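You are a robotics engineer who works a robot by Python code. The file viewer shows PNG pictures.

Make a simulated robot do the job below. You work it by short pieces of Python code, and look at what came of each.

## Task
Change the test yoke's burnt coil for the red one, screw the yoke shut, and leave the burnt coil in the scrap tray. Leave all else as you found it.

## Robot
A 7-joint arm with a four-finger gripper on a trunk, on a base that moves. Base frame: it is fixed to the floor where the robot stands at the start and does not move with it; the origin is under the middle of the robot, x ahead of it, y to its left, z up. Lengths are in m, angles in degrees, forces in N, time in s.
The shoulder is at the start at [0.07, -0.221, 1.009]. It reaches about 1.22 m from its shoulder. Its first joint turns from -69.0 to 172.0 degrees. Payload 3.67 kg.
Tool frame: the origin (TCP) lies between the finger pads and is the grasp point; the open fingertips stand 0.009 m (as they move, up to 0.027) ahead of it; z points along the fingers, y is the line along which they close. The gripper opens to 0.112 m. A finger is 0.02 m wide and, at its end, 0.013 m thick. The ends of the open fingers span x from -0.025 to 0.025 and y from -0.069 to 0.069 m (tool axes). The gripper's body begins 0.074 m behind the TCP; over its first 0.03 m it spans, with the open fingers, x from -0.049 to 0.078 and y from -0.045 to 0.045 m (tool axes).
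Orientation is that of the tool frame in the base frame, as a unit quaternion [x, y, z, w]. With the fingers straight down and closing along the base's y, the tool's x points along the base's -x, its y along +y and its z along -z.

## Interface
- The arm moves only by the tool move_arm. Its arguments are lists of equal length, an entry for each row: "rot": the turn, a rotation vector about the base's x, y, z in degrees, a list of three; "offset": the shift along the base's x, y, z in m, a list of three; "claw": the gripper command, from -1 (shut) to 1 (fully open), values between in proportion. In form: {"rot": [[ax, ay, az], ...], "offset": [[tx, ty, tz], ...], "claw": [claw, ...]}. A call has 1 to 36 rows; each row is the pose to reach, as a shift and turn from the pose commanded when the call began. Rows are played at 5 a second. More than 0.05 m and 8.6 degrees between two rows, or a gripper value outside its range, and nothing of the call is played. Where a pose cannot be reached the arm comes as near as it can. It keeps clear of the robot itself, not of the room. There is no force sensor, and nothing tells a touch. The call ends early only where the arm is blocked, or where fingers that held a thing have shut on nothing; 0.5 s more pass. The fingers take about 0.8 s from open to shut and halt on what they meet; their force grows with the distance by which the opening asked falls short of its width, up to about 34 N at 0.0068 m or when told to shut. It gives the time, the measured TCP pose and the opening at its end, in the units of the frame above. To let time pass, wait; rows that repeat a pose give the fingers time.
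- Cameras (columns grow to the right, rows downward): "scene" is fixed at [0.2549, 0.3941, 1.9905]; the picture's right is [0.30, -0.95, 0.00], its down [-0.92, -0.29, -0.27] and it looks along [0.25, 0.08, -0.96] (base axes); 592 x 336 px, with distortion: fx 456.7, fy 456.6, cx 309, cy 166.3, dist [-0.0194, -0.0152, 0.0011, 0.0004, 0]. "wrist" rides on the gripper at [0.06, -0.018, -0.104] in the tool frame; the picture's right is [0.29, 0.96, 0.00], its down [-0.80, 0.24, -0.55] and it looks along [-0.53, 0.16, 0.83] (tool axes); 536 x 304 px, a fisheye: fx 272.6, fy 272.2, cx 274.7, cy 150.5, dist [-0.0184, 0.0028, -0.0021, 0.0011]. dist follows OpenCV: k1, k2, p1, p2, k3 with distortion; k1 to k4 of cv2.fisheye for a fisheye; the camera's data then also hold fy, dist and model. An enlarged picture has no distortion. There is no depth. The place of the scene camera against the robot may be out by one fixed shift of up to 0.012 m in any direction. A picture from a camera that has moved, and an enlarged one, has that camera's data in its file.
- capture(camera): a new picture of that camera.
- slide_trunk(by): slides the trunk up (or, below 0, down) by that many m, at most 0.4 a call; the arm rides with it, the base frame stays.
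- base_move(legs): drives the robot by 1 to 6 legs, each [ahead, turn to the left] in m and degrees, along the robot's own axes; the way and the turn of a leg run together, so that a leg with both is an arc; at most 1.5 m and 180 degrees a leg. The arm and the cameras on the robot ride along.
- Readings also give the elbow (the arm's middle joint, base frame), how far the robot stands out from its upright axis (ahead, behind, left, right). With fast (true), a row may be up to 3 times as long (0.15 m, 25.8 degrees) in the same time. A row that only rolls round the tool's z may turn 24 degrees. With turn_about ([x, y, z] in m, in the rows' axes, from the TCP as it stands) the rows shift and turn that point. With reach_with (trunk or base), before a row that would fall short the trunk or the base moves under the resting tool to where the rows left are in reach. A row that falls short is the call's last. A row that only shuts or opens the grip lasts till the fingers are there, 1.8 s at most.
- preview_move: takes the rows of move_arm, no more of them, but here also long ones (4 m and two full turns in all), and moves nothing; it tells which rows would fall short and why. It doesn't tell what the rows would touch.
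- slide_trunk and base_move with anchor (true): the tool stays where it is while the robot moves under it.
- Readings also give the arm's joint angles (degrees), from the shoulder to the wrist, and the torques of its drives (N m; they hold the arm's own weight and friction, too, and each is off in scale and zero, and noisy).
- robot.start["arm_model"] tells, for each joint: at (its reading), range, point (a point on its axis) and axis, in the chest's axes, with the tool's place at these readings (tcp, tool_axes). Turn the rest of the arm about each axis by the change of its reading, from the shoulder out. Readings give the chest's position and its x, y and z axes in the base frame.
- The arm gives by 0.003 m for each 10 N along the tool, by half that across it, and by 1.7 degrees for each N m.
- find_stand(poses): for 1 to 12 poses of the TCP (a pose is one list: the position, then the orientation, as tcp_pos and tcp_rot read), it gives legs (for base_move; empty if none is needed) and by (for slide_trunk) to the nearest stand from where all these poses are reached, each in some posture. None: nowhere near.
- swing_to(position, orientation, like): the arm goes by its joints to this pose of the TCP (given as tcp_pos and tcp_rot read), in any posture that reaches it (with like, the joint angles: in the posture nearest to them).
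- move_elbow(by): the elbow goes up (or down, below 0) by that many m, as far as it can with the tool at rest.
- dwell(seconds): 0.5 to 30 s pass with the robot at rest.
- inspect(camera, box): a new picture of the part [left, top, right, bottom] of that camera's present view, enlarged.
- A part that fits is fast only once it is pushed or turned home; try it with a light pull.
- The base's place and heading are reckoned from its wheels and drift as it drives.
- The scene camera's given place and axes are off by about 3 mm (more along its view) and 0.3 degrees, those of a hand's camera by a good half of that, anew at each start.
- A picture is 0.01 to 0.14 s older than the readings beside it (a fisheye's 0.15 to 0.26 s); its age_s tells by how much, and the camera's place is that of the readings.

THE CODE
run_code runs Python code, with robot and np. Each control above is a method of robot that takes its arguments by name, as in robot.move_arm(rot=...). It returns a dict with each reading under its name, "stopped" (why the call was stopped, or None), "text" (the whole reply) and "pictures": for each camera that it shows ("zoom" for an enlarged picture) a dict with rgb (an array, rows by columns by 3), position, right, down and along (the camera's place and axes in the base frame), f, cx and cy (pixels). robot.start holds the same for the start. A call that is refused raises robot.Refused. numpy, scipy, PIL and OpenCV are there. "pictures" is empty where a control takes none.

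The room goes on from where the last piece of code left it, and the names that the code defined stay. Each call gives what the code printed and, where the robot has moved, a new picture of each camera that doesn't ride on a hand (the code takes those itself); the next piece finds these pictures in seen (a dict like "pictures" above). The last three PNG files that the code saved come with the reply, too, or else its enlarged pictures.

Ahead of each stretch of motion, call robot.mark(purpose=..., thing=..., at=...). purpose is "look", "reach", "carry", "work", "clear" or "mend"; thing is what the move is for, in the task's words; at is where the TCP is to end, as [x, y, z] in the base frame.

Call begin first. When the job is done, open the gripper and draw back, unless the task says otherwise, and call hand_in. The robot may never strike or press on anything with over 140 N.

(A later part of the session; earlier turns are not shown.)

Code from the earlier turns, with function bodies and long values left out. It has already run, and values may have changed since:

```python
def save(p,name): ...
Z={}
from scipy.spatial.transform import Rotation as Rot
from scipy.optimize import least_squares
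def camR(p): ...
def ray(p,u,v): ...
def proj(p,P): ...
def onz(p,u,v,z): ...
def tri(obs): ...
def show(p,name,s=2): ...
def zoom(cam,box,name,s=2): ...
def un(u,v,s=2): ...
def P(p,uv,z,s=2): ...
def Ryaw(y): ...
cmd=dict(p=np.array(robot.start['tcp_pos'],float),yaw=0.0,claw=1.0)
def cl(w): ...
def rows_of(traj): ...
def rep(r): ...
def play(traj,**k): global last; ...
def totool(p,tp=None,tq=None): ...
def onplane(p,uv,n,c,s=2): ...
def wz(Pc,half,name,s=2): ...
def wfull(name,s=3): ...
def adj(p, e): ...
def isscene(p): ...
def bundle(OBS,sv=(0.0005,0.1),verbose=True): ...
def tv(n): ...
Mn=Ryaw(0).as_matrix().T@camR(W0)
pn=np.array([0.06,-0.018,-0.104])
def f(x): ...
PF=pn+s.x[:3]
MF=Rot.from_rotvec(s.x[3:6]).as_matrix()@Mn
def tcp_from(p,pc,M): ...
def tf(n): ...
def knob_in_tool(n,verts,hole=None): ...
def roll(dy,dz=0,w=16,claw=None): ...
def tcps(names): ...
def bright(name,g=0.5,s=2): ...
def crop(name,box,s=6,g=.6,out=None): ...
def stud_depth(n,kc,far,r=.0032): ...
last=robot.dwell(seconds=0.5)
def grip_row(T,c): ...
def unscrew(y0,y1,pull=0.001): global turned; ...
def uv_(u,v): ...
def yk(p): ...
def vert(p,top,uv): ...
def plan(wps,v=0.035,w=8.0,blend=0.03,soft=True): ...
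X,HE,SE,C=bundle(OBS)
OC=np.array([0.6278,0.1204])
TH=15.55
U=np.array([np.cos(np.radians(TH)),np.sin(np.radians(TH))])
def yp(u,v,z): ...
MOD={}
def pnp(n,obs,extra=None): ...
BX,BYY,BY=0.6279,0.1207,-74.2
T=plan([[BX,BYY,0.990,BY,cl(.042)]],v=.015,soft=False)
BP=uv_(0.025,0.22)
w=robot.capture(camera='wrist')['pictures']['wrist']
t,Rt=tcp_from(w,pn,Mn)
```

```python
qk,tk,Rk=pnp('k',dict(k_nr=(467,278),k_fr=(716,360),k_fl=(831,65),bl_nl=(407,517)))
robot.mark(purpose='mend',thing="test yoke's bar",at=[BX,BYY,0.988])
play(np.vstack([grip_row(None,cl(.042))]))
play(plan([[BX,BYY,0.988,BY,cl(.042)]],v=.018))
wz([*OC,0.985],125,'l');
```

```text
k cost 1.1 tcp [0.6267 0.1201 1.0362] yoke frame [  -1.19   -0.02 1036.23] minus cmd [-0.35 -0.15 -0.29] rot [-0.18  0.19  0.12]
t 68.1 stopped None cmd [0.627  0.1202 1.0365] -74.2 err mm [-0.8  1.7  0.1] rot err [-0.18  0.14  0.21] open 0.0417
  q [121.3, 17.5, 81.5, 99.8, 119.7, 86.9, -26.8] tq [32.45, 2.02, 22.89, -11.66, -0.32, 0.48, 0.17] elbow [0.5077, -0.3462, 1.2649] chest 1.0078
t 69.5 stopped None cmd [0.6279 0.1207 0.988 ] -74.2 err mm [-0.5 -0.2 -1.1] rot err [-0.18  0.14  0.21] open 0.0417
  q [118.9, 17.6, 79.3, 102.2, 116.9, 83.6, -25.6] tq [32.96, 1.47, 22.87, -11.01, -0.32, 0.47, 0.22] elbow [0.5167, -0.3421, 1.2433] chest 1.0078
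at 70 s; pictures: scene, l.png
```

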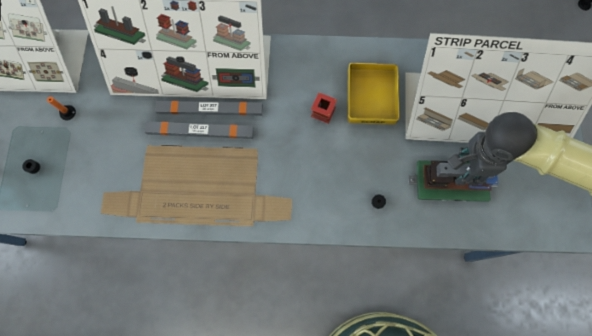

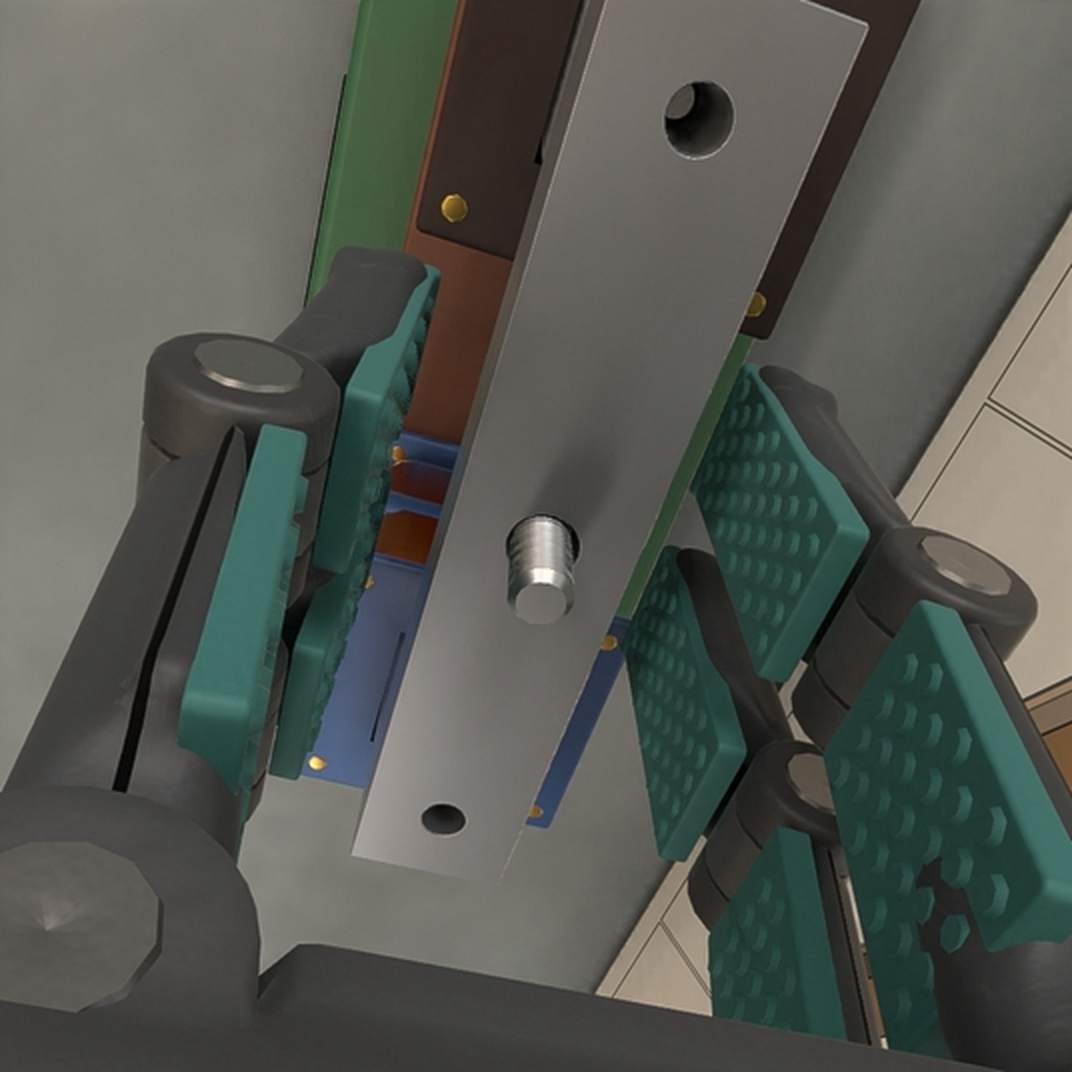

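```python
ql,tl,Rl=pnp('l',dict(k_nr=(454,207),stud=(540,603),b_nr=(317,763),b_fl=(609,642),b_fr=(534,812)))
for n,uv in dict(hL=(699,120),hR=(443,819),bar_fl=(869,23),bar_nr=(352,854)).items():print(n,np.round(yk(P(ql,uv,.9852))*1e3,2))
play(grip_row(None,-1))
play(plan([[BX,BYY,0.994,BY,-1]],v=.002))
wz([*OC,0.985],125,'m');print(tcp_from(Z['m'],pn,Mn)[0]);zoom('scene',[405,152,505,208],'y5');
```

```text
l cost 9.0 tcp [0.6283 0.1201 0.9889] yoke frame [  0.44  -0.45 988.89] minus cmd [ 0.44 -0.62  0.89] rot [-0.12  0.34  0.08]
hL [  0.56  51.62 985.2 ]
hR [  0.05 -51.82 985.2 ]
bar_fl [ 12.85  64.12 985.2 ]
bar_nr [-12.03 -63.93 985.2 ]
t 70.3 stopped None cmd [0.6279 0.1207 0.988 ] -74.2 err mm [-0.3 -0.4 -1.1] rot err [-0.18  0.14  0.05] open 0.0253
  q [118.9, 17.6, 79.3, 102.2, 116.9, 83.5, -25.5] tq [33.06, 2.46, 22.56, -10.96, -0.35, 0.54, 0.16] elbow [0.516, -0.3441, 1.2482] chest 1.0078
t 71.6 stopped None cmd [0.6279 0.1207 0.994 ] -74.2 err mm [-1.2  0.3 -2.6] rot err [-0.2   0.3   0.21] open 0.0253
  q [119.2, 17.6, 79.5, 102.0, 117.2, 83.8, -25.7] tq [35.32, 2.02, 25.65, -12.43, -0.44, 0.46, 0.18] elbow [0.5152, -0.3411, 1.2483] chest 1.0078
[0.6276 0.1217 0.9912]
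at 72 s; pictures: scene, m.png, y5.png
```

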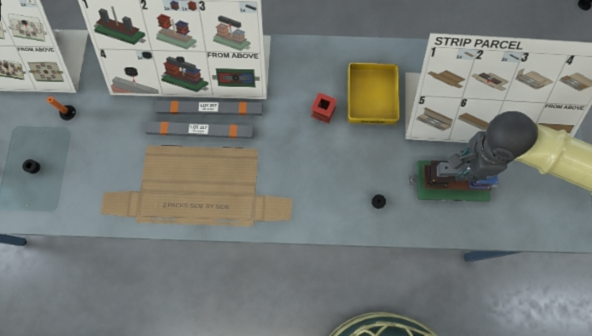

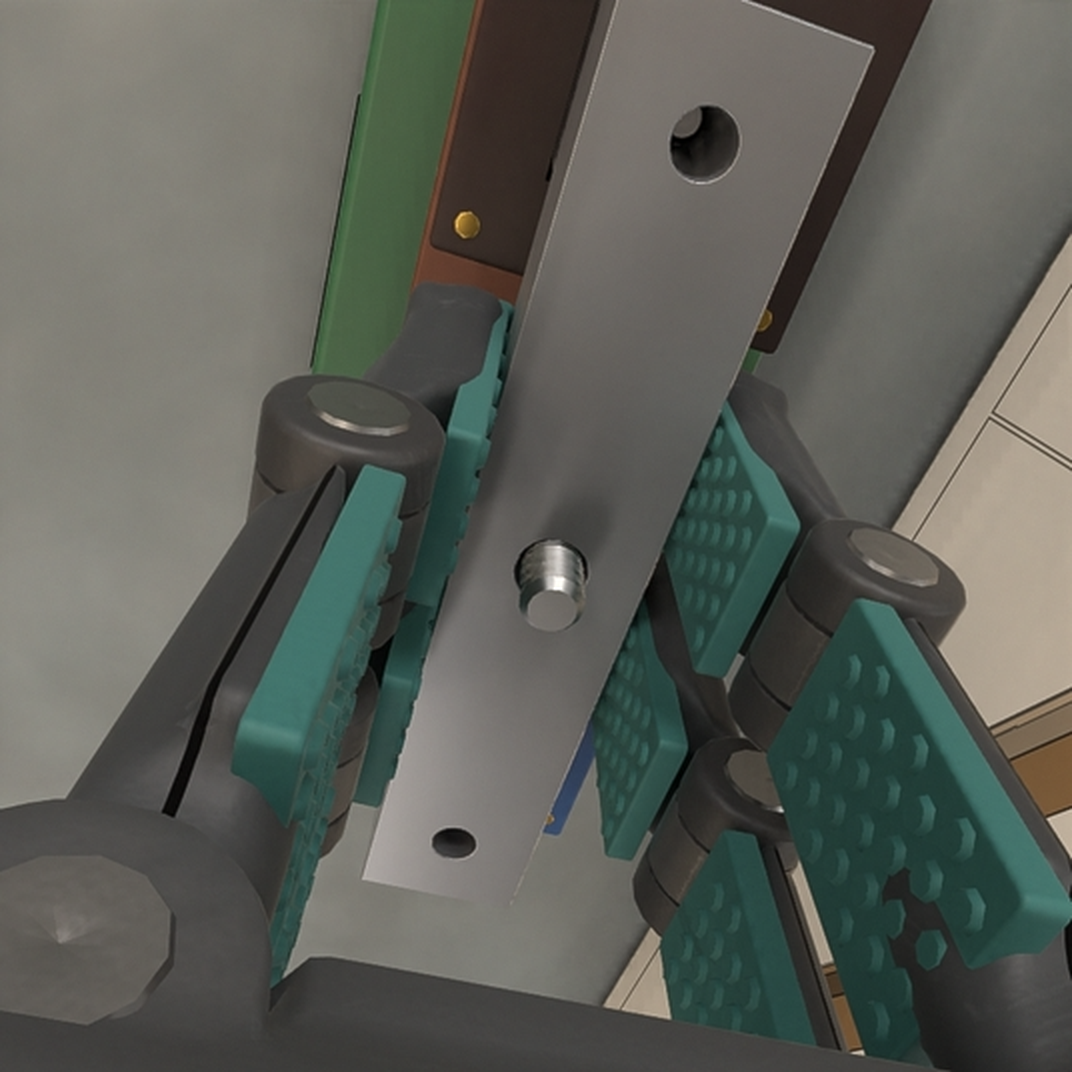

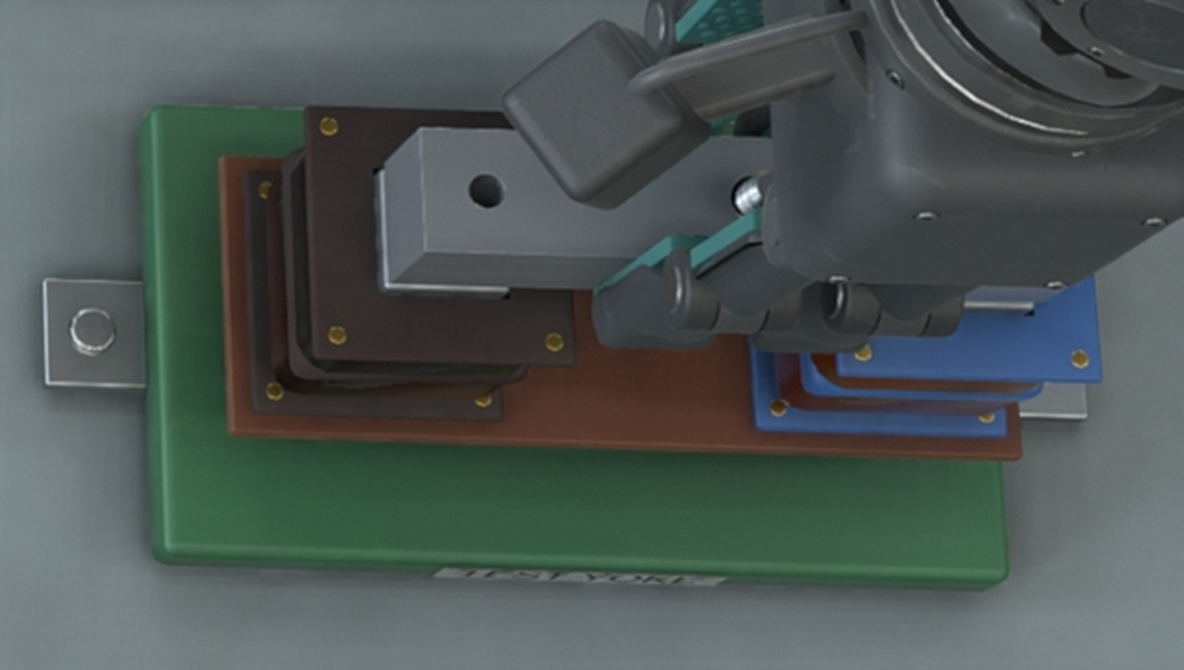

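```python
BARM=dict(hL=[51.9,0,0],hR=[-51.9,0,0],hC=[0,0,0],bar_fl=[64.2,12.3,0],bar_nl=[64.2,-12.3,0],bar_fr=[-64.2,12.3,0],bar_nr=[-64.2,-12.3,0])
def obj_in_tool(n,obs,M,x0=(0,0,0),sr=2):
    q=tf(n);Xs=np.array([M[k] for k in obs])/1e3;uv=np.array([un(*v) for v in obs.values()])
    s=least_squares(lambda x:np.r_[(proj(q,Rot.from_rotvec(x[3:]).apply(Xs)+x[:3])-uv).ravel()/.5,x[3:]/np.radians(sr)],np.r_[x0,0,0,0],x_scale=1e-3)
    print(n,'in tool mm',np.round(s.x[:3]*1e3,2),'rot',np.round(np.degrees(s.x[3:]),2),'cost',round(2*s.cost,1));return s.x
obj_in_tool('j',dict(hL=(691,153),hR=(445,842),bar_fl=(857,61),bar_nr=(355,877)),BARM)
obj_in_tool('m',dict(hL=(705,144),hR=(454,842),bar_fl=(874,48),bar_nr=(362,878)),BARM)
pnp('m',dict(k_nr=(467,224),stud=(551,611),k_fr=(761,320)))
for z in (1.002,1.011):
    play(plan([[BX,BYY,z,BY,-1]],v=.003,soft=False))
    if last['tcp_pos'][2]-z<-.0055:break
wz([*OC,1.0],125,'n');print(tcp_from(Z['n'],pn,Mn)[0]);zoom('scene',[405,152,505,208],'y5');
```

```text
j in tool mm [-0.51 -0.03  4.59] rot [-0.54  0.06  0.21] cost 0.9
m in tool mm [-0.36 -0.11  2.41] rot [0.54 0.27 0.18] cost 0.4
m cost 5.2 tcp [0.628  0.1205 0.9912] yoke frame [  0.19   0.09 991.24] minus cmd [ 0.06 -0.16 -2.76] rot [-0.15  0.39  0.18]
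t 72.9 stopped None cmd [0.6279 0.1207 1.002 ] -74.2 err mm [ 0.8  0.7 -0.8] rot err [-0.2   0.3   0.21] open 0.0253
  q [119.7, 17.5, 79.9, 101.5, 117.8, 84.5, -26.0] tq [35.2, 1.89, 25.85, -12.61, -0.4, 0.28, 0.22] elbow [0.5138, -0.3429, 1.2536] chest 1.0078
t 74.2 stopped None cmd [0.6279 0.1207 1.011 ] -74.2 err mm [ 0.2  0.3 -1.2] rot err [-0.18  0.14  0.21] open 0.0253
  q [120.2, 17.5, 80.3, 101.0, 118.3, 85.1, -26.3] tq [34.83, 3.15, 25.82, -13.11, -0.23, 0.58, 0.19] elbow [0.5123, -0.3442, 1.2601] chest 1.0078
[0.6283 0.121  1.0112]
at 74 s; pictures: scene, n.png, y5.png
```

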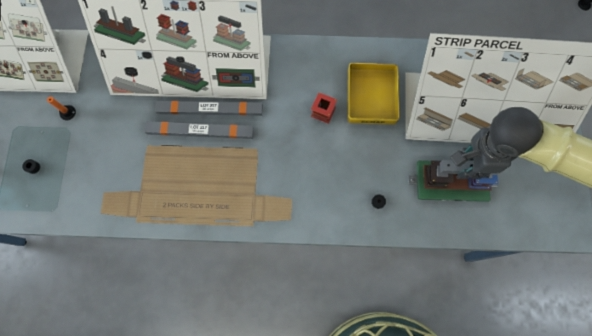

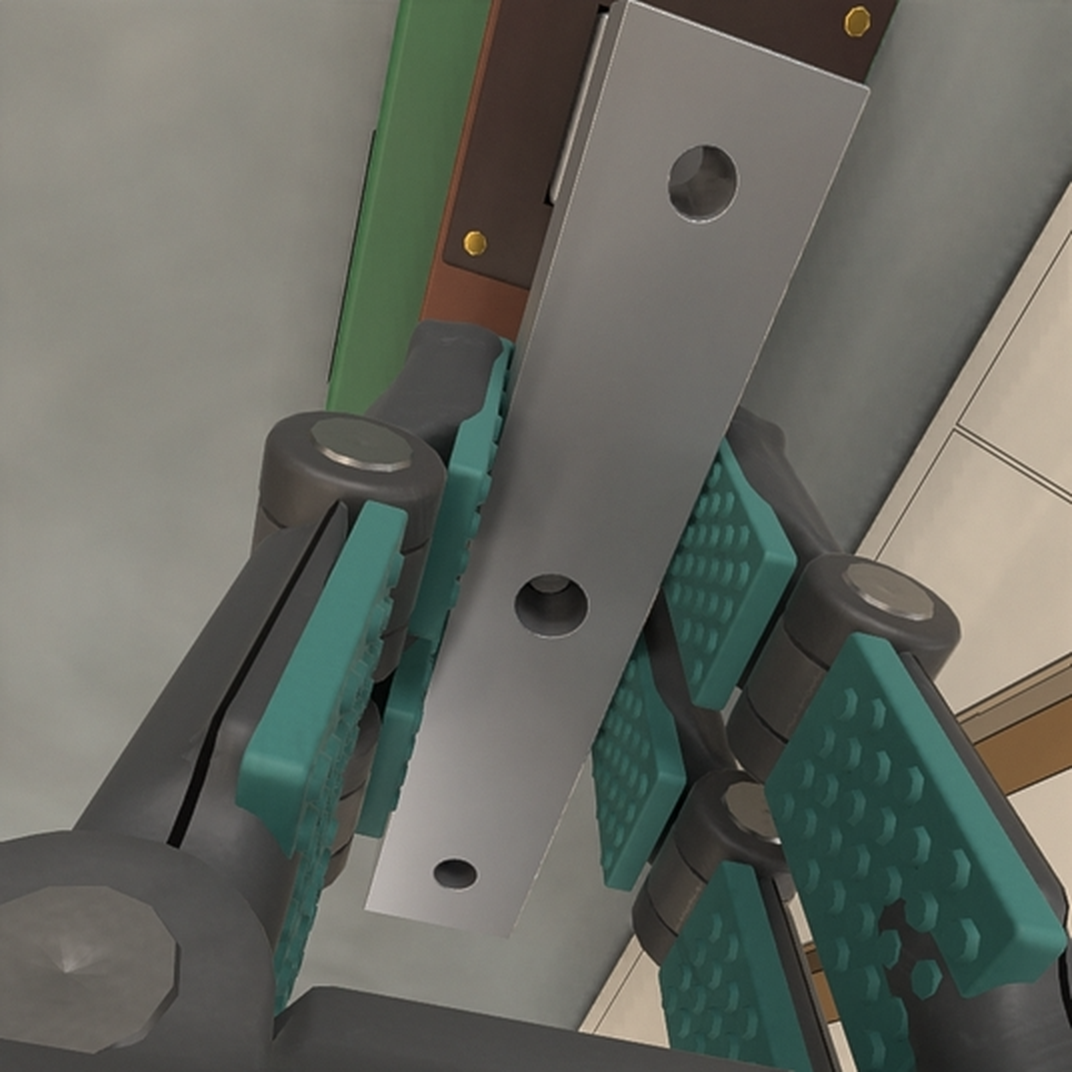

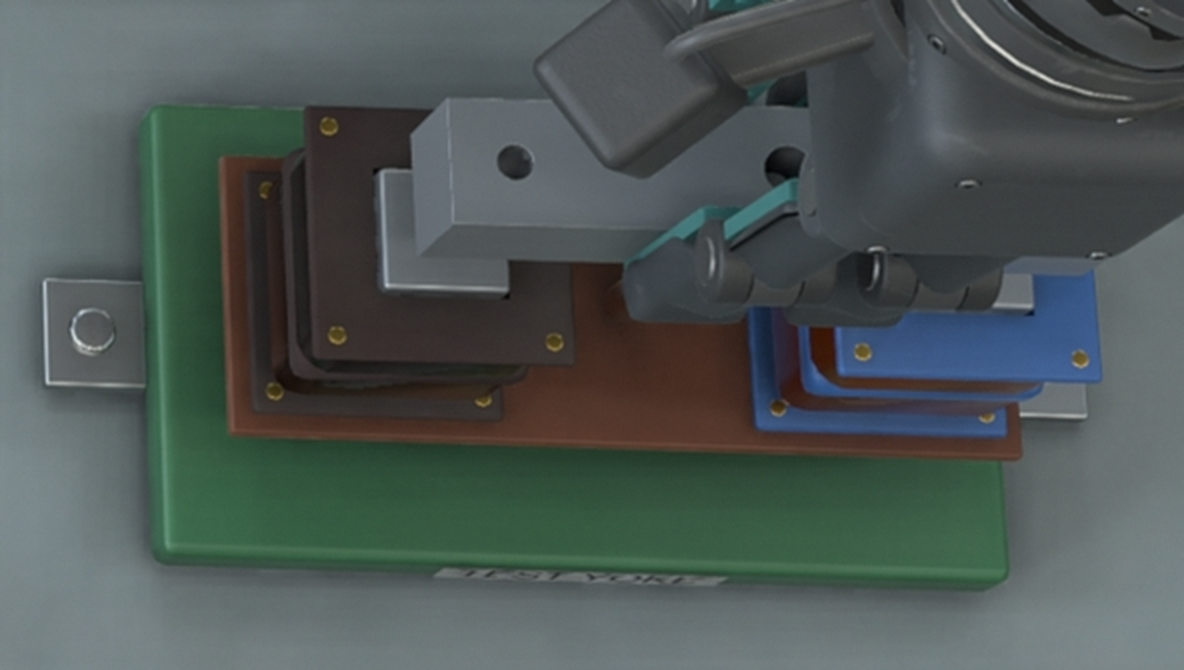

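```python
obj_in_tool('n',dict(hL=(702,184),hR=(455,874),hC=(551,605),bar_fl=(870,89),bar_nr=(366,909)),BARM)
pnp('n',dict(k_nr=(475,242),k_fl=(857,21)))
play(plan([[BX,BYY,1.037,BY,-1]],v=.004))
wz([*OC,1.02],125,'o');print(tcp_from(Z['o'],pn,Mn)[0]);zoom('scene',[405,147,505,203],'y5');
```

```text
n in tool mm [-0.41 -0.08  2.37] rot [-0.35  0.16  0.09] cost 3.2
n cost 0.8 tcp [0.6278 0.1214 1.0106] yoke frame [   0.23    0.97 1010.61] minus cmd [-0.13  0.7  -0.39] rot [-0.15  0.29  0.11]
t 76.5 stopped None cmd [0.6279 0.1207 1.037 ] -74.2 err mm [-0.7 -0.2  0.3] rot err [-0.18  0.14  0.21] open 0.0253
  q [121.5, 17.6, 81.3, 99.8, 119.8, 86.8, -27.0] tq [35.02, 2.97, 25.35, -13.22, -0.34, 0.52, 0.21] elbow [0.503, -0.3448, 1.2699] chest 1.0078
[0.6268 0.1195 1.0369]
at 77 s; pictures: scene, o.png, y5.png
```

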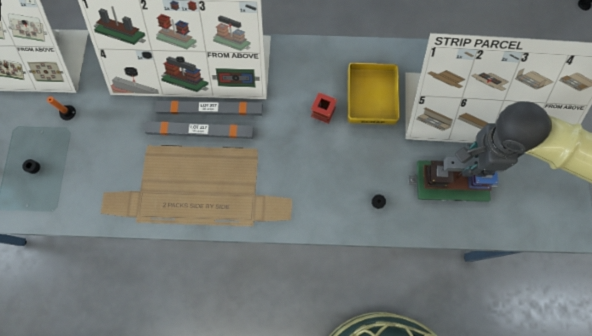

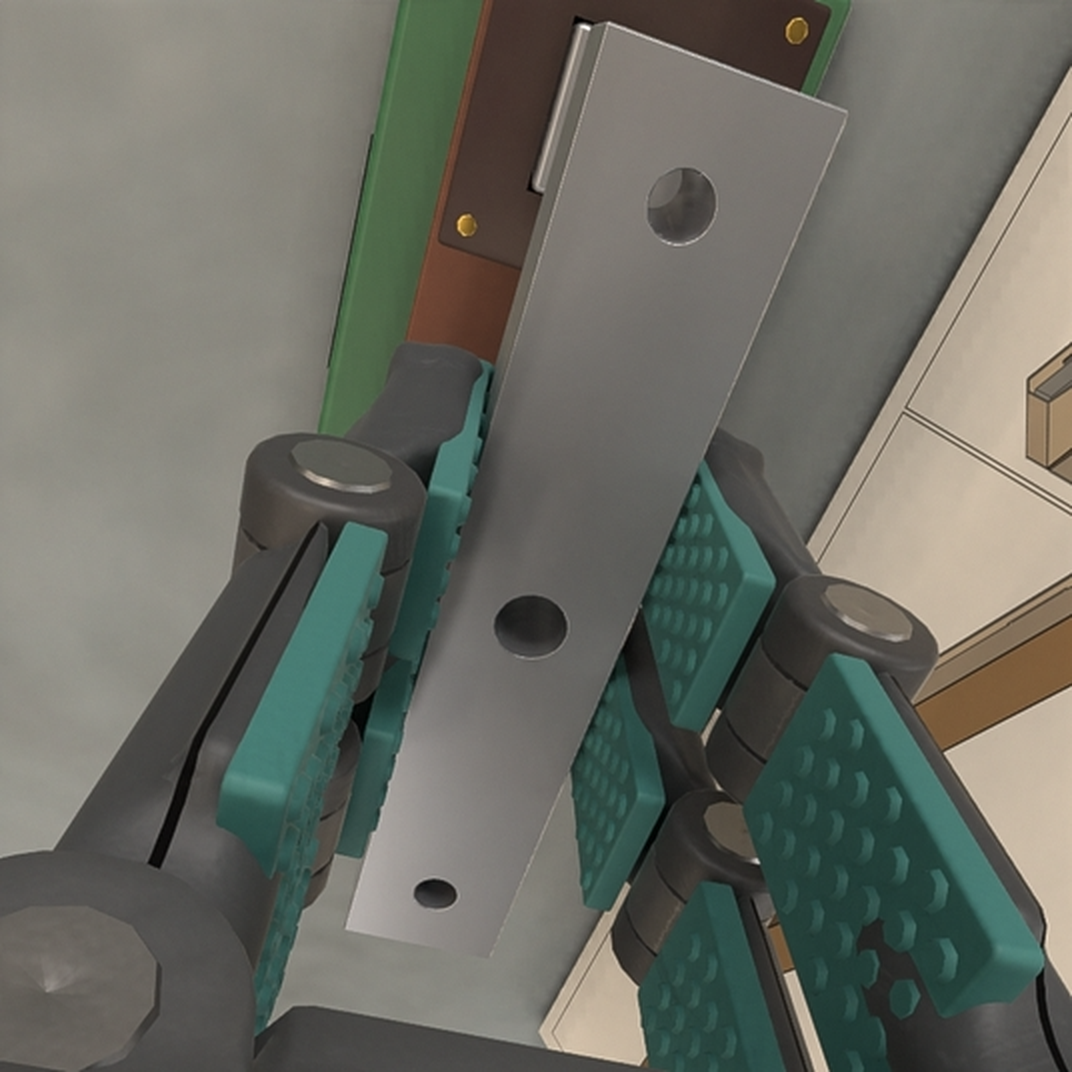

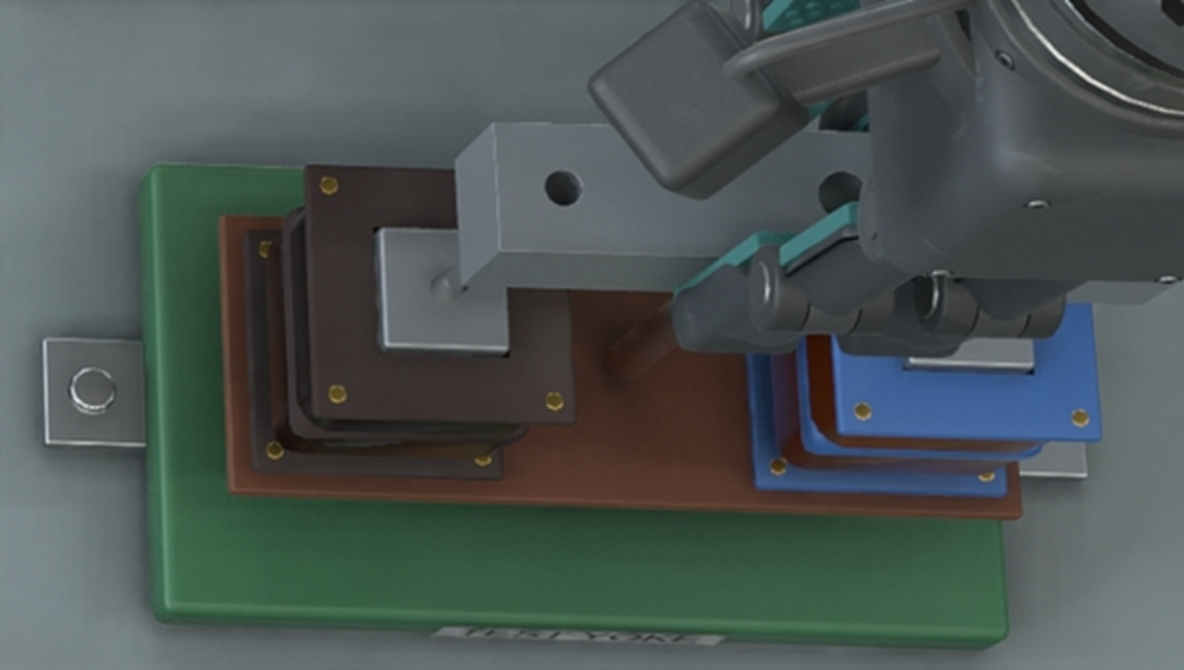

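```python
obj_in_tool('o',dict(hL=(682,206),hR=(435,894),hC=(531,627),bar_fl=(848,112),bar_nr=(346,929),bar_nl=(609,22),bar_fr=(490,957)),BARM)
pnp('o',dict(k_nr=(466,225),k_fl=(797,30)))
robot.mark(purpose='carry',thing="test yoke's bar",at=[*BP,0.890])
play(plan([[*uv_(0,0.012),1.055,BY,-1],[*uv_(0.025,0.215),1.05,BY,-1],[*BP,0.905,BY,-1]],v=.025,blend=.045,soft=False).tolist()+[[*BP,z,BY,-1] for z in (.898,.893,.891,.8903)])
wfull('p_full');print(tcp_from(Z['p_full'],pn,Mn)[0])
```

```text
o in tool mm [-0.35 -0.04  2.36] rot [0.49 0.19 0.11] cost 3.1
o cost 2.9 tcp [0.6283 0.1196 1.0363] yoke frame [   0.26   -0.86 1036.32] minus cmd [ 0.38 -1.06 -0.68] rot [-0.18  0.22  0.04]
t 80.9 stopped None cmd [0.5929 0.339  0.8903] -74.2 err mm [-0.1  0.4 -1. ] rot err [-0.18  0.14  0.21] open 0.0253
  q [113.9, -6.4, 76.7, 87.3, 115.4, 76.6, -18.2] tq [35.24, 14.69, 25.81, -11.95, -0.28, 0.53, 0.17] elbow [0.5452, -0.1259, 1.2073] chest 1.0078
cam in tool [ 0.0598 -0.0182 -0.1048] [-0.5288  0.1598  0.8336] [ 0.2875  0.9577 -0.0011]
[0.5925 0.3393 0.8899]
at 81 s; pictures: scene, p_full.png
```

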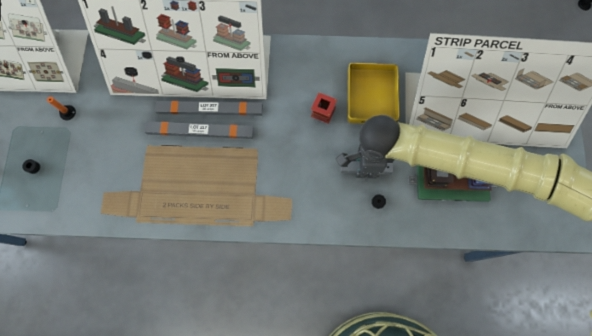

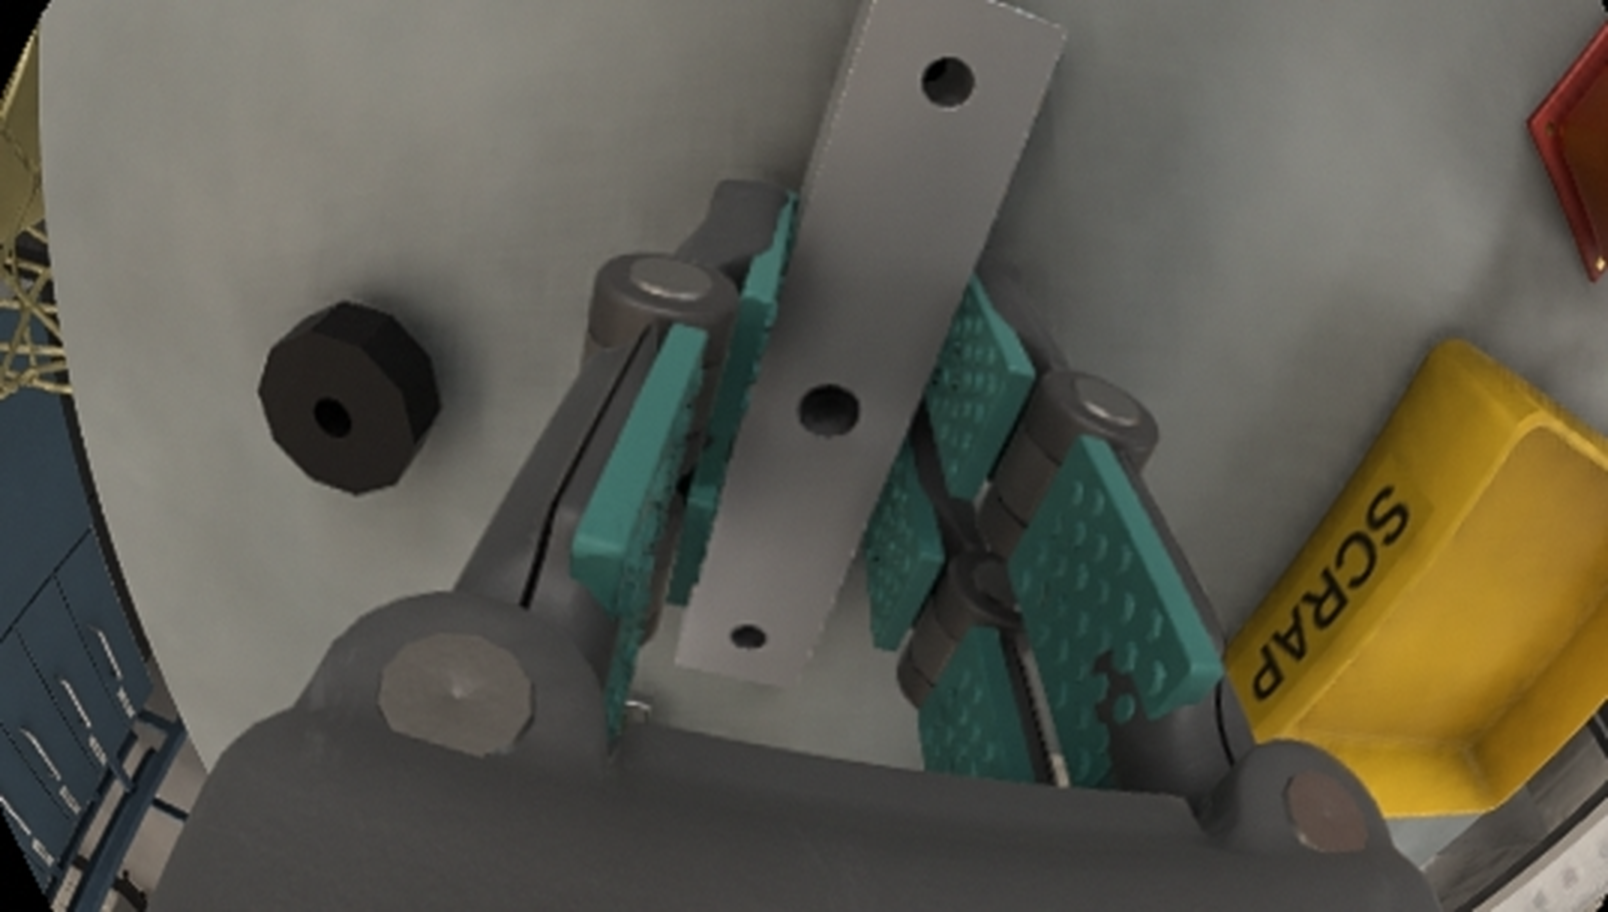

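```python
pp=adj(Z['p_full'],HE)
print(tri([(pp,*un(332,417,3)),(adj(Z['i_s'],SE),*un(521,431))]))
print('tray rim',tri([(pp,*un(1535,415,3)),(adj(Z['red'],SE),*un(880,452))]))
print('red low rivet',tri([(pp,*un(1551,129,3)),(adj(Z['red'],SE),*un(623,495))]))
play([[*BP,.889,BY,-1]]);print(tcp_from(robot.capture(camera='wrist')['pictures']['wrist'],pn,Mn)[0])
robot.mark(purpose='clear',thing="test yoke's bar",at=[*BP,0.95])
play(grip_row(None,cl(.05)))
CP=uv_(0,0.0519)
robot.mark(purpose='reach',thing="burnt coil",at=[*CP,0.958])
play(plan([[*BP,0.96,BY,cl(.055)],[*uv_(0.02,0.18),1.025,BY,cl(.07)],[*CP,1.03,BY,cl(.076)],[*CP,0.995,BY,cl(.076)]],blend=0.03))
wz([*CP,0.955],120,'q');zoom('scene',[330,135,430,191],'q_s');
```

```text
(array([0.5184, 0.2871, 0.883 ]), [0.000719509329717601, 0.0007195093297177224])
tray rim (array([0.7019, 0.417 , 0.8971]), [0.0009332765930340569, 0.0009332765930341241])
red low rivet (array([0.6872, 0.469 , 0.8665]), [0.0007775670047936611, 0.0007775670047936822])
t 81.3 stopped None cmd [0.5929 0.339  0.889 ] -74.2 err mm [0.1 0.1 0.6] rot err [-0.18  0.14  0.21] open 0.0253
  q [113.9, -6.4, 76.7, 87.3, 115.4, 76.5, -18.2] tq [35.41, 13.37, 25.18, -11.74, -0.29, 0.65, 0.19] elbow [0.5452, -0.1259, 1.2073] chest 1.0078
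[0.5925 0.3394 0.8898]
t 81.8 stopped None cmd [0.5929 0.339  0.889 ] -74.2 err mm [0.4 0.1 0.6] rot err [-0.18  0.14  0.21] open 0.05
  q [113.9, -6.4, 76.7, 87.2, 115.3, 76.5, -18.3] tq [32.7, 12.54, 22.72, -10.75, -0.23, 0.56, 0.17] elbow [0.5452, -0.1259, 1.2073] chest 1.0079
t 84.6 stopped None cmd [0.6139 0.1704 0.995 ] -74.2 err mm [ 1.  -0.1 -0.7] rot err [-0.09  0.07  0.21] open 0.0764
  q [119.4, 12.6, 80.3, 99.5, 118.0, 83.2, -23.2] tq [32.99, 4.48, 23.2, -11.76, -0.26, 0.58, 0.15] elbow [0.5218, -0.2979, 1.2556] chest 1.0078
at 85 s; pictures: scene, q.png, q_s.png
```

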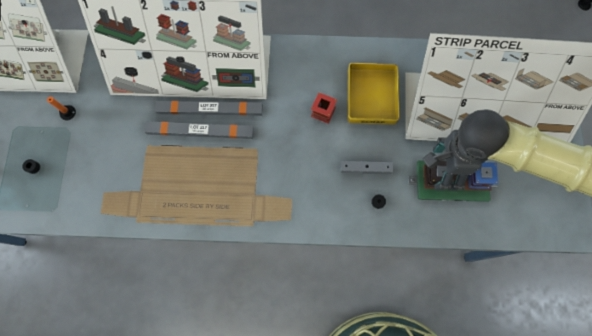

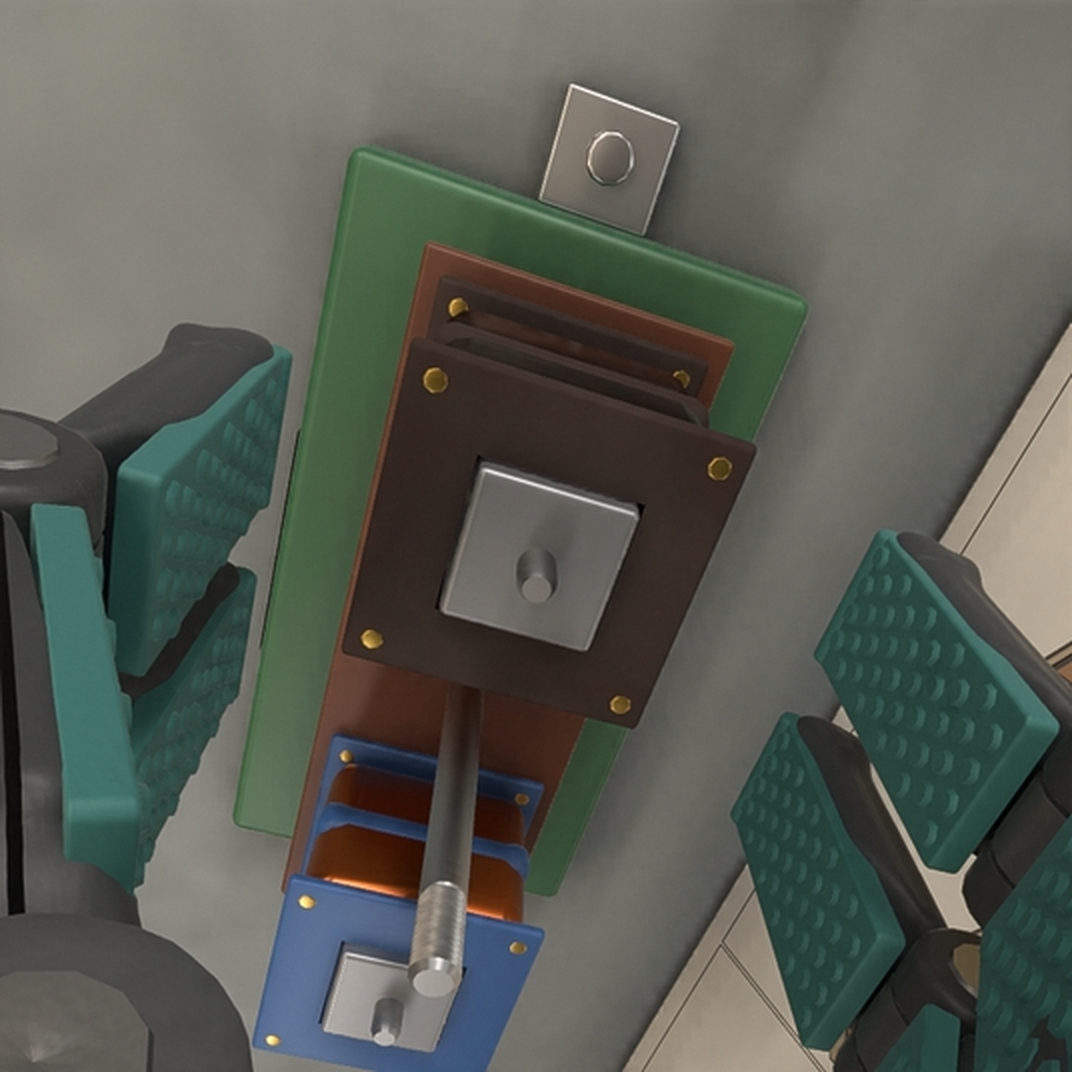

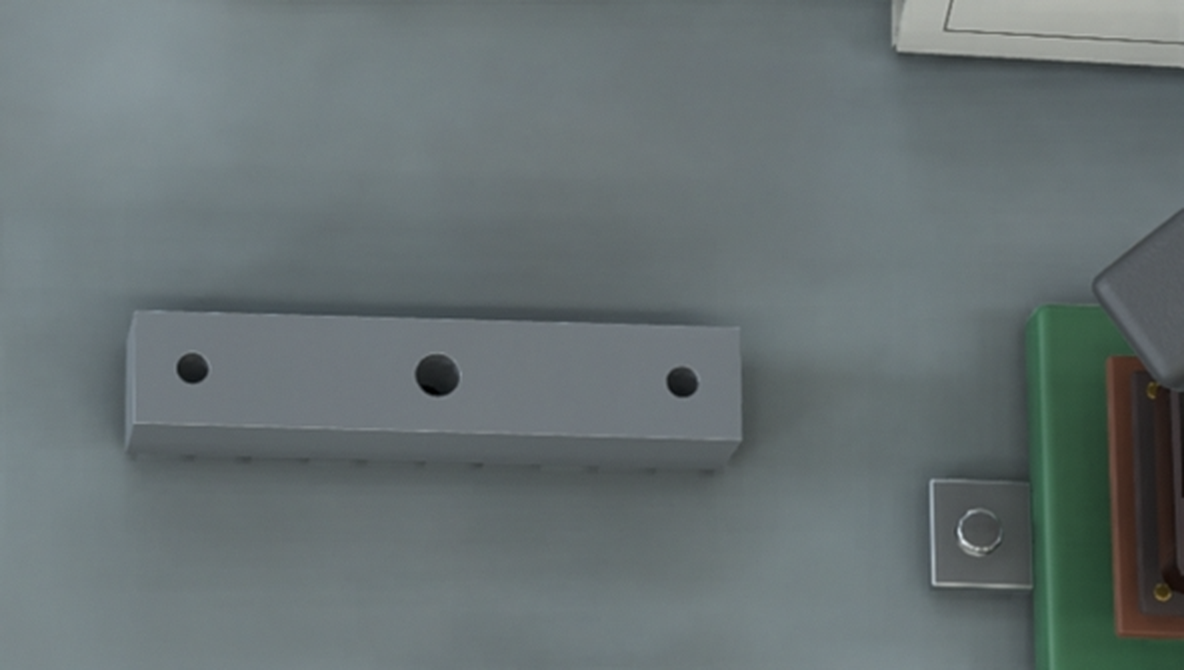

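```python
qq,tq_,Rq=pnp('q',dict(k_nl=(435,380),k_fl=(719,468),k_nr=(372,638),k_fr=(620,704),kl_nl=(457,307),b_nl=(306,902),b_fl=(518,947),b_nr=(272,1040),bl_nl=(346,756),bl_fl=(522,799),stud=(433,980)))
print('leg',[np.round(yk(P(qq,q,.9605))*1e3,1) for q in [(482,461),(639,508),(588,652),(439,611)]])
print('bore',[np.round(yk(P(qq,q,.957))*1e3,1) for q in [(479,456),(643,503),(435,609)]])
print('flange',[np.round(yk(P(qq,q,.957))*1e3,1) for q in [(412,339),(758,445),(637,729),(341,651)]])
print('pin',vert(qq,yp(0,51.9,970),(536,588)),vert(qq,yp(0,-51.9,970),(385,1038)))
for n,uv,z in [('tab_nl',(571,85),.8668),('tab_fl',(680,123),.8668),('bolt',(610,158),.869),('br_nl2',(427,243),.9044),('br_fl2',(734,344),.9044)]:
    MOD[n]=P(qq,uv,z);print(n,np.round(yk(MOD[n])*1e3,1))
Tr=adj(Z['tray'],SE)
rim=np.array([P(Tr,q,.897,1) for q in [(253,51),(445,56),(449,277),(248,270)]]);print(rim,rim.mean(0),[np.round(yk(r)*1e3) for r in rim])
```

```text
q cost 25.9 tcp [0.6144 0.1711 0.9964] yoke frame [  0.67  52.45 996.39] minus cmd [0.5  0.71 1.39] rot [0.09 0.06 0.15]
leg [array([-12.2,  65.1, 960.5]), array([ 11.7,  65.1, 960.5]), array([ 12.4,  39.9, 960.5]), array([-12.3,  40. , 960.5])]
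bore [array([-12.7,  64.5, 957. ]), array([ 12.8,  64.8, 957. ]), array([-12.8,  38.4, 957. ])]
flange [array([-25.8,  77.6, 957. ]), array([ 25.7,  78. , 957. ]), array([ 26.2,  26.2, 957. ]), array([-25.8,  26.3, 957. ])]
pin (np.float64(0.9683999999999999), np.float64(0.2685479163706104)) (np.float64(0.9683999999999999), np.float64(0.5738012716644854))
tab_nl [-11.2 111.6 866.8]
tab_fl [ 11.8 112.  866.8]
bolt [  0.2 102.2 869. ]
br_nl2 [-29.6  81.6 904.4]
br_fl2 [ 29.8  81.8 904.4]
[[0.8519 0.4593 0.897 ]
 [0.8868 0.3347 0.897 ]
 [0.7333 0.2928 0.897 ]
 [0.6991 0.419  0.897 ]] [0.7928 0.3765 0.897 ] [array([307., 266., 897.]), array([307., 137., 897.]), array([148., 138., 897.]), array([149., 269., 897.])]
at 85 s; pictures: none, as the robot has not moved
```

```python
CC=CP-np.array([.0004,.0005]);CY=-74.5
T=plan([[*CC,0.956,CY,cl(.068)]],v=.015,soft=False)
play(np.vstack([T,grip_row(T,-1)]))
wz([*CP,0.95],120,'r')
TP=uv_(0.215,0.218)
robot.mark(purpose='carry',thing="burnt coil",at=[*TP,0.918])
play(plan([[*CC,0.97,CY,-1]],v=.003,soft=False))
wz([*CP,0.96],120,'s');
```

```text
t 86.9 stopped None cmd [0.6135 0.1699 0.956 ] -74.5 err mm [ 1.1  1.5 -0.9] rot err [-0.02  0.16  0.19] open 0.05
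  q [117.6, 12.4, 78.4, 101.2, 115.8, 80.5, -21.7] tq [32.75, 4.7, 22.55, -11.31, -0.36, 0.64, 0.14] elbow [0.5299, -0.2997, 1.2415] chest 1.0078
t 88.7 stopped None cmd [0.6135 0.1699 0.97  ] -74.5 err mm [ 0.8  0.7 -1.3] rot err [-0.02  0.16  0.19] open 0.05
  q [118.3, 12.5, 79.1, 100.7, 116.7, 81.4, -22.1] tq [34.27, 5.98, 25.14, -12.05, -0.23, 0.55, 0.17] elbow [0.5286, -0.2983, 1.2492] chest 1.0078
at 89 s; pictures: scene, r.png, s.png
```

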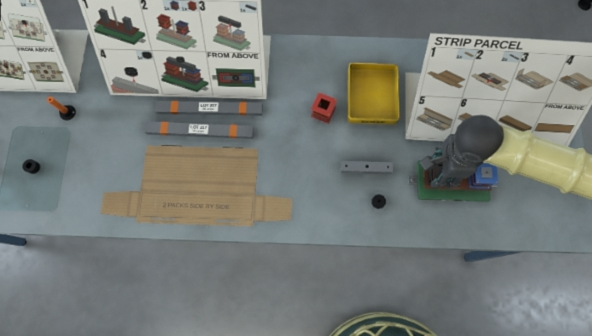

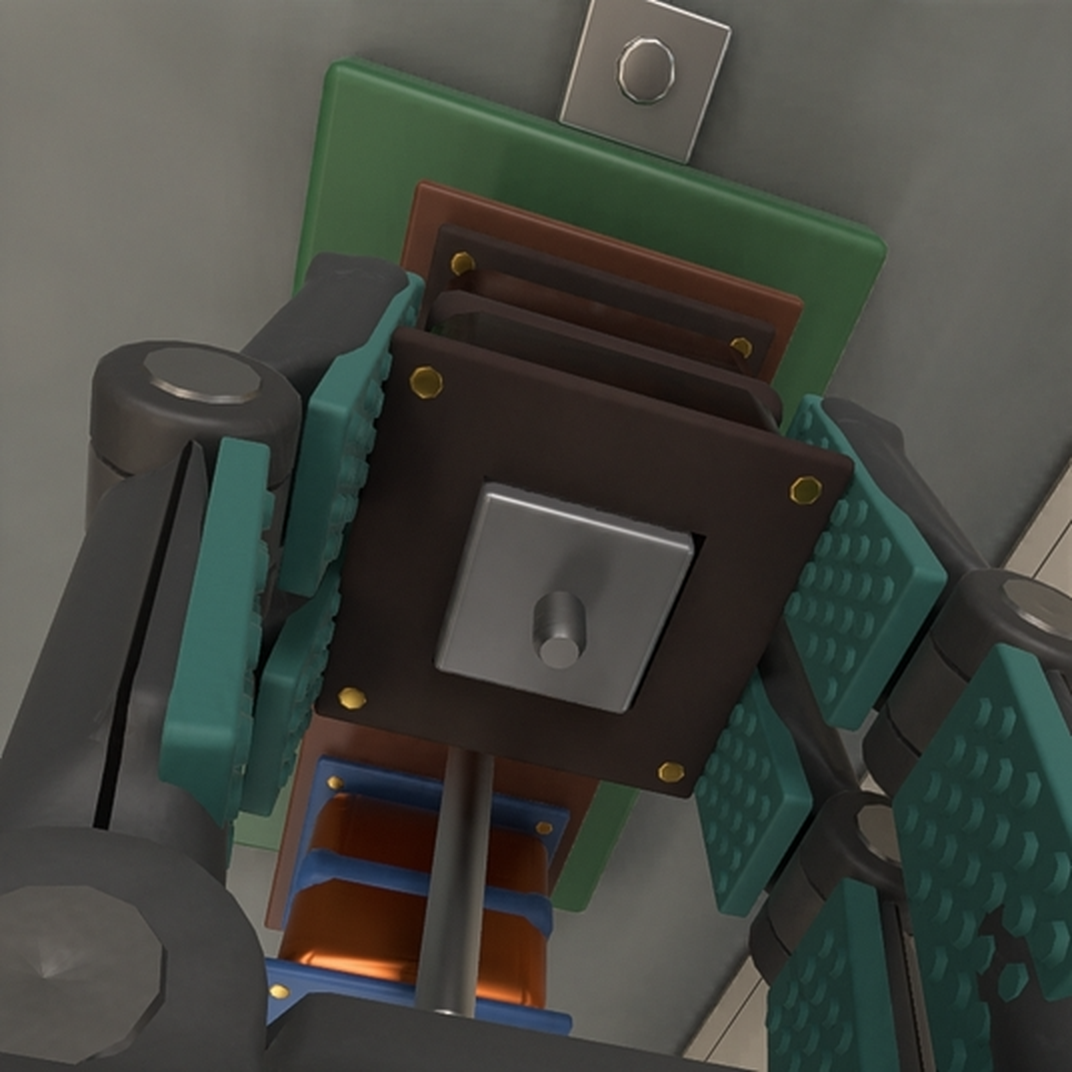

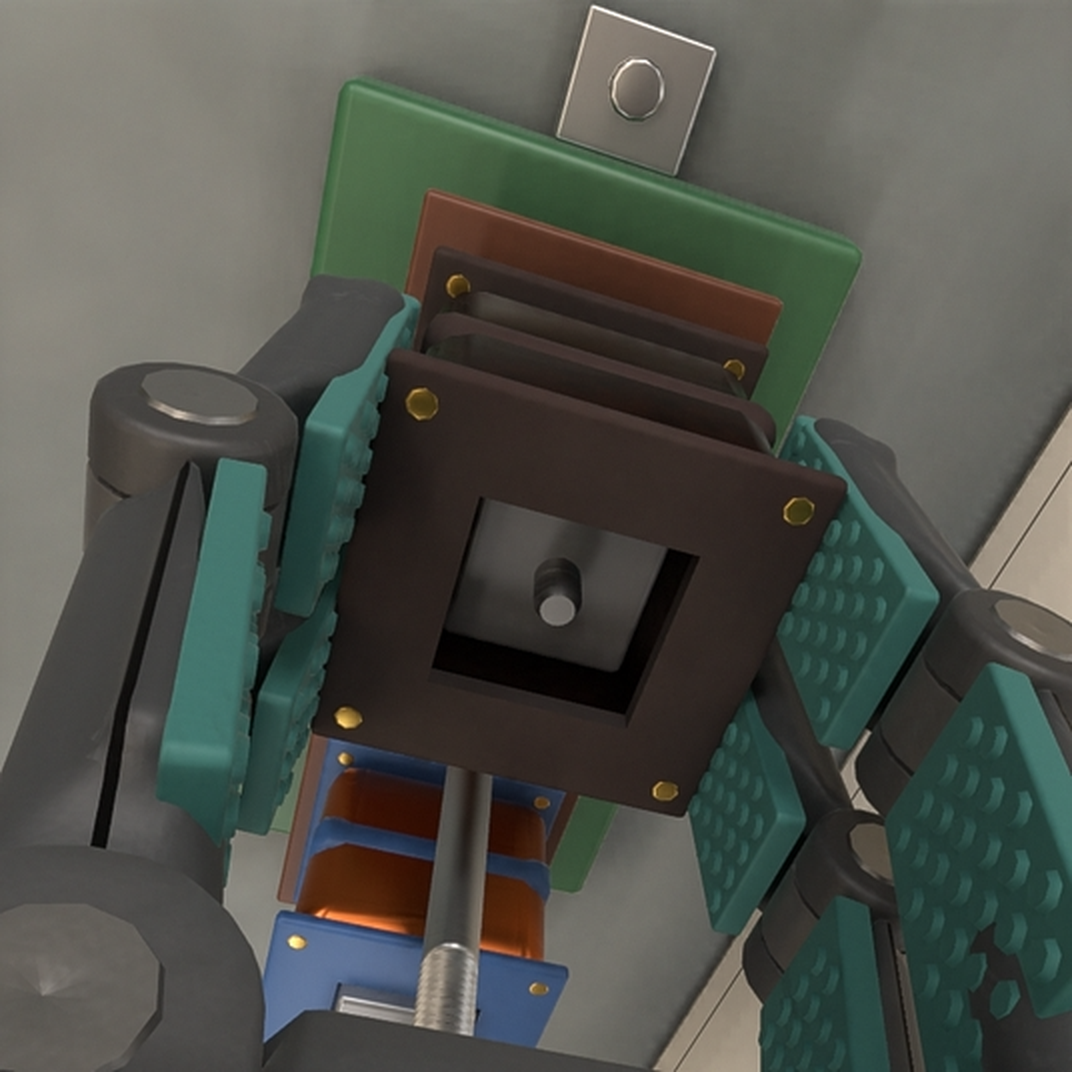

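```python
COIL={f'k_{a}{b}':[21.45*sv,21.45*su,0] for a,su in(('n',-1),('f',1)) for b,sv in(('l',1),('r',-1))}
COIL.update(kl_nl=[21.45,-21.45,49],kl_fl=[21.45,21.45,49])
xs=obj_in_tool('s',dict(k_nl=(422,404),k_fl=(798,511),k_nr=(348,717),k_fr=(665,791),kl_nl=(458,286),kl_fl=(734,370)),COIL)
qs,ts,Rs=pnp('s',dict(tab_nl=(591,6),tab_fl=(717,48),br_nl2=(428,189),br_fl2=(784,301),bl_nl=(345,759),bl_fl=(542,802),b_nl=(296,942),b_fl=(539,989)))
def world(t,R,x,pt): return t+R@(x[:3]+Rot.from_rotvec(x[3:]).apply(np.array(pt)/1e3))
print([np.round(yk(world(ts,Rs,xs,[0,0,z]))*1e3,2) for z in (0,52.5)])
CC=CC-0.0004*U
play(plan([[*CC,1.028,CY,-1]],v=.005))
wz([*CP,1.02],125,'t');
```

```text
s in tool mm [-0.02 -0.14 -1.59] rot [-0.13  0.23 -0.1 ] cost 1.4
s cost 8.6 tcp [0.6142 0.1703 0.9696] yoke frame [  0.25  51.68 969.63] minus cmd [ 0.7   0.35 -0.37] rot [ 0.19  0.13 -0.08]
[array([  0.12,  51.65, 971.22]), array([  0.17,  52.06, 918.72])]
t 91.9 stopped None cmd [0.6131 0.1698 1.028 ] -74.5 err mm [-0.5  0.7 -0.2] rot err [-0.02  0.16  0.19] open 0.05
  q [121.2, 12.6, 81.6, 98.1, 120.1, 85.2, -23.6] tq [33.95, 5.6, 24.43, -12.75, -0.27, 0.53, 0.19] elbow [0.5136, -0.2991, 1.2724] chest 1.0078
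at 92 s; pictures: scene, t.png
```

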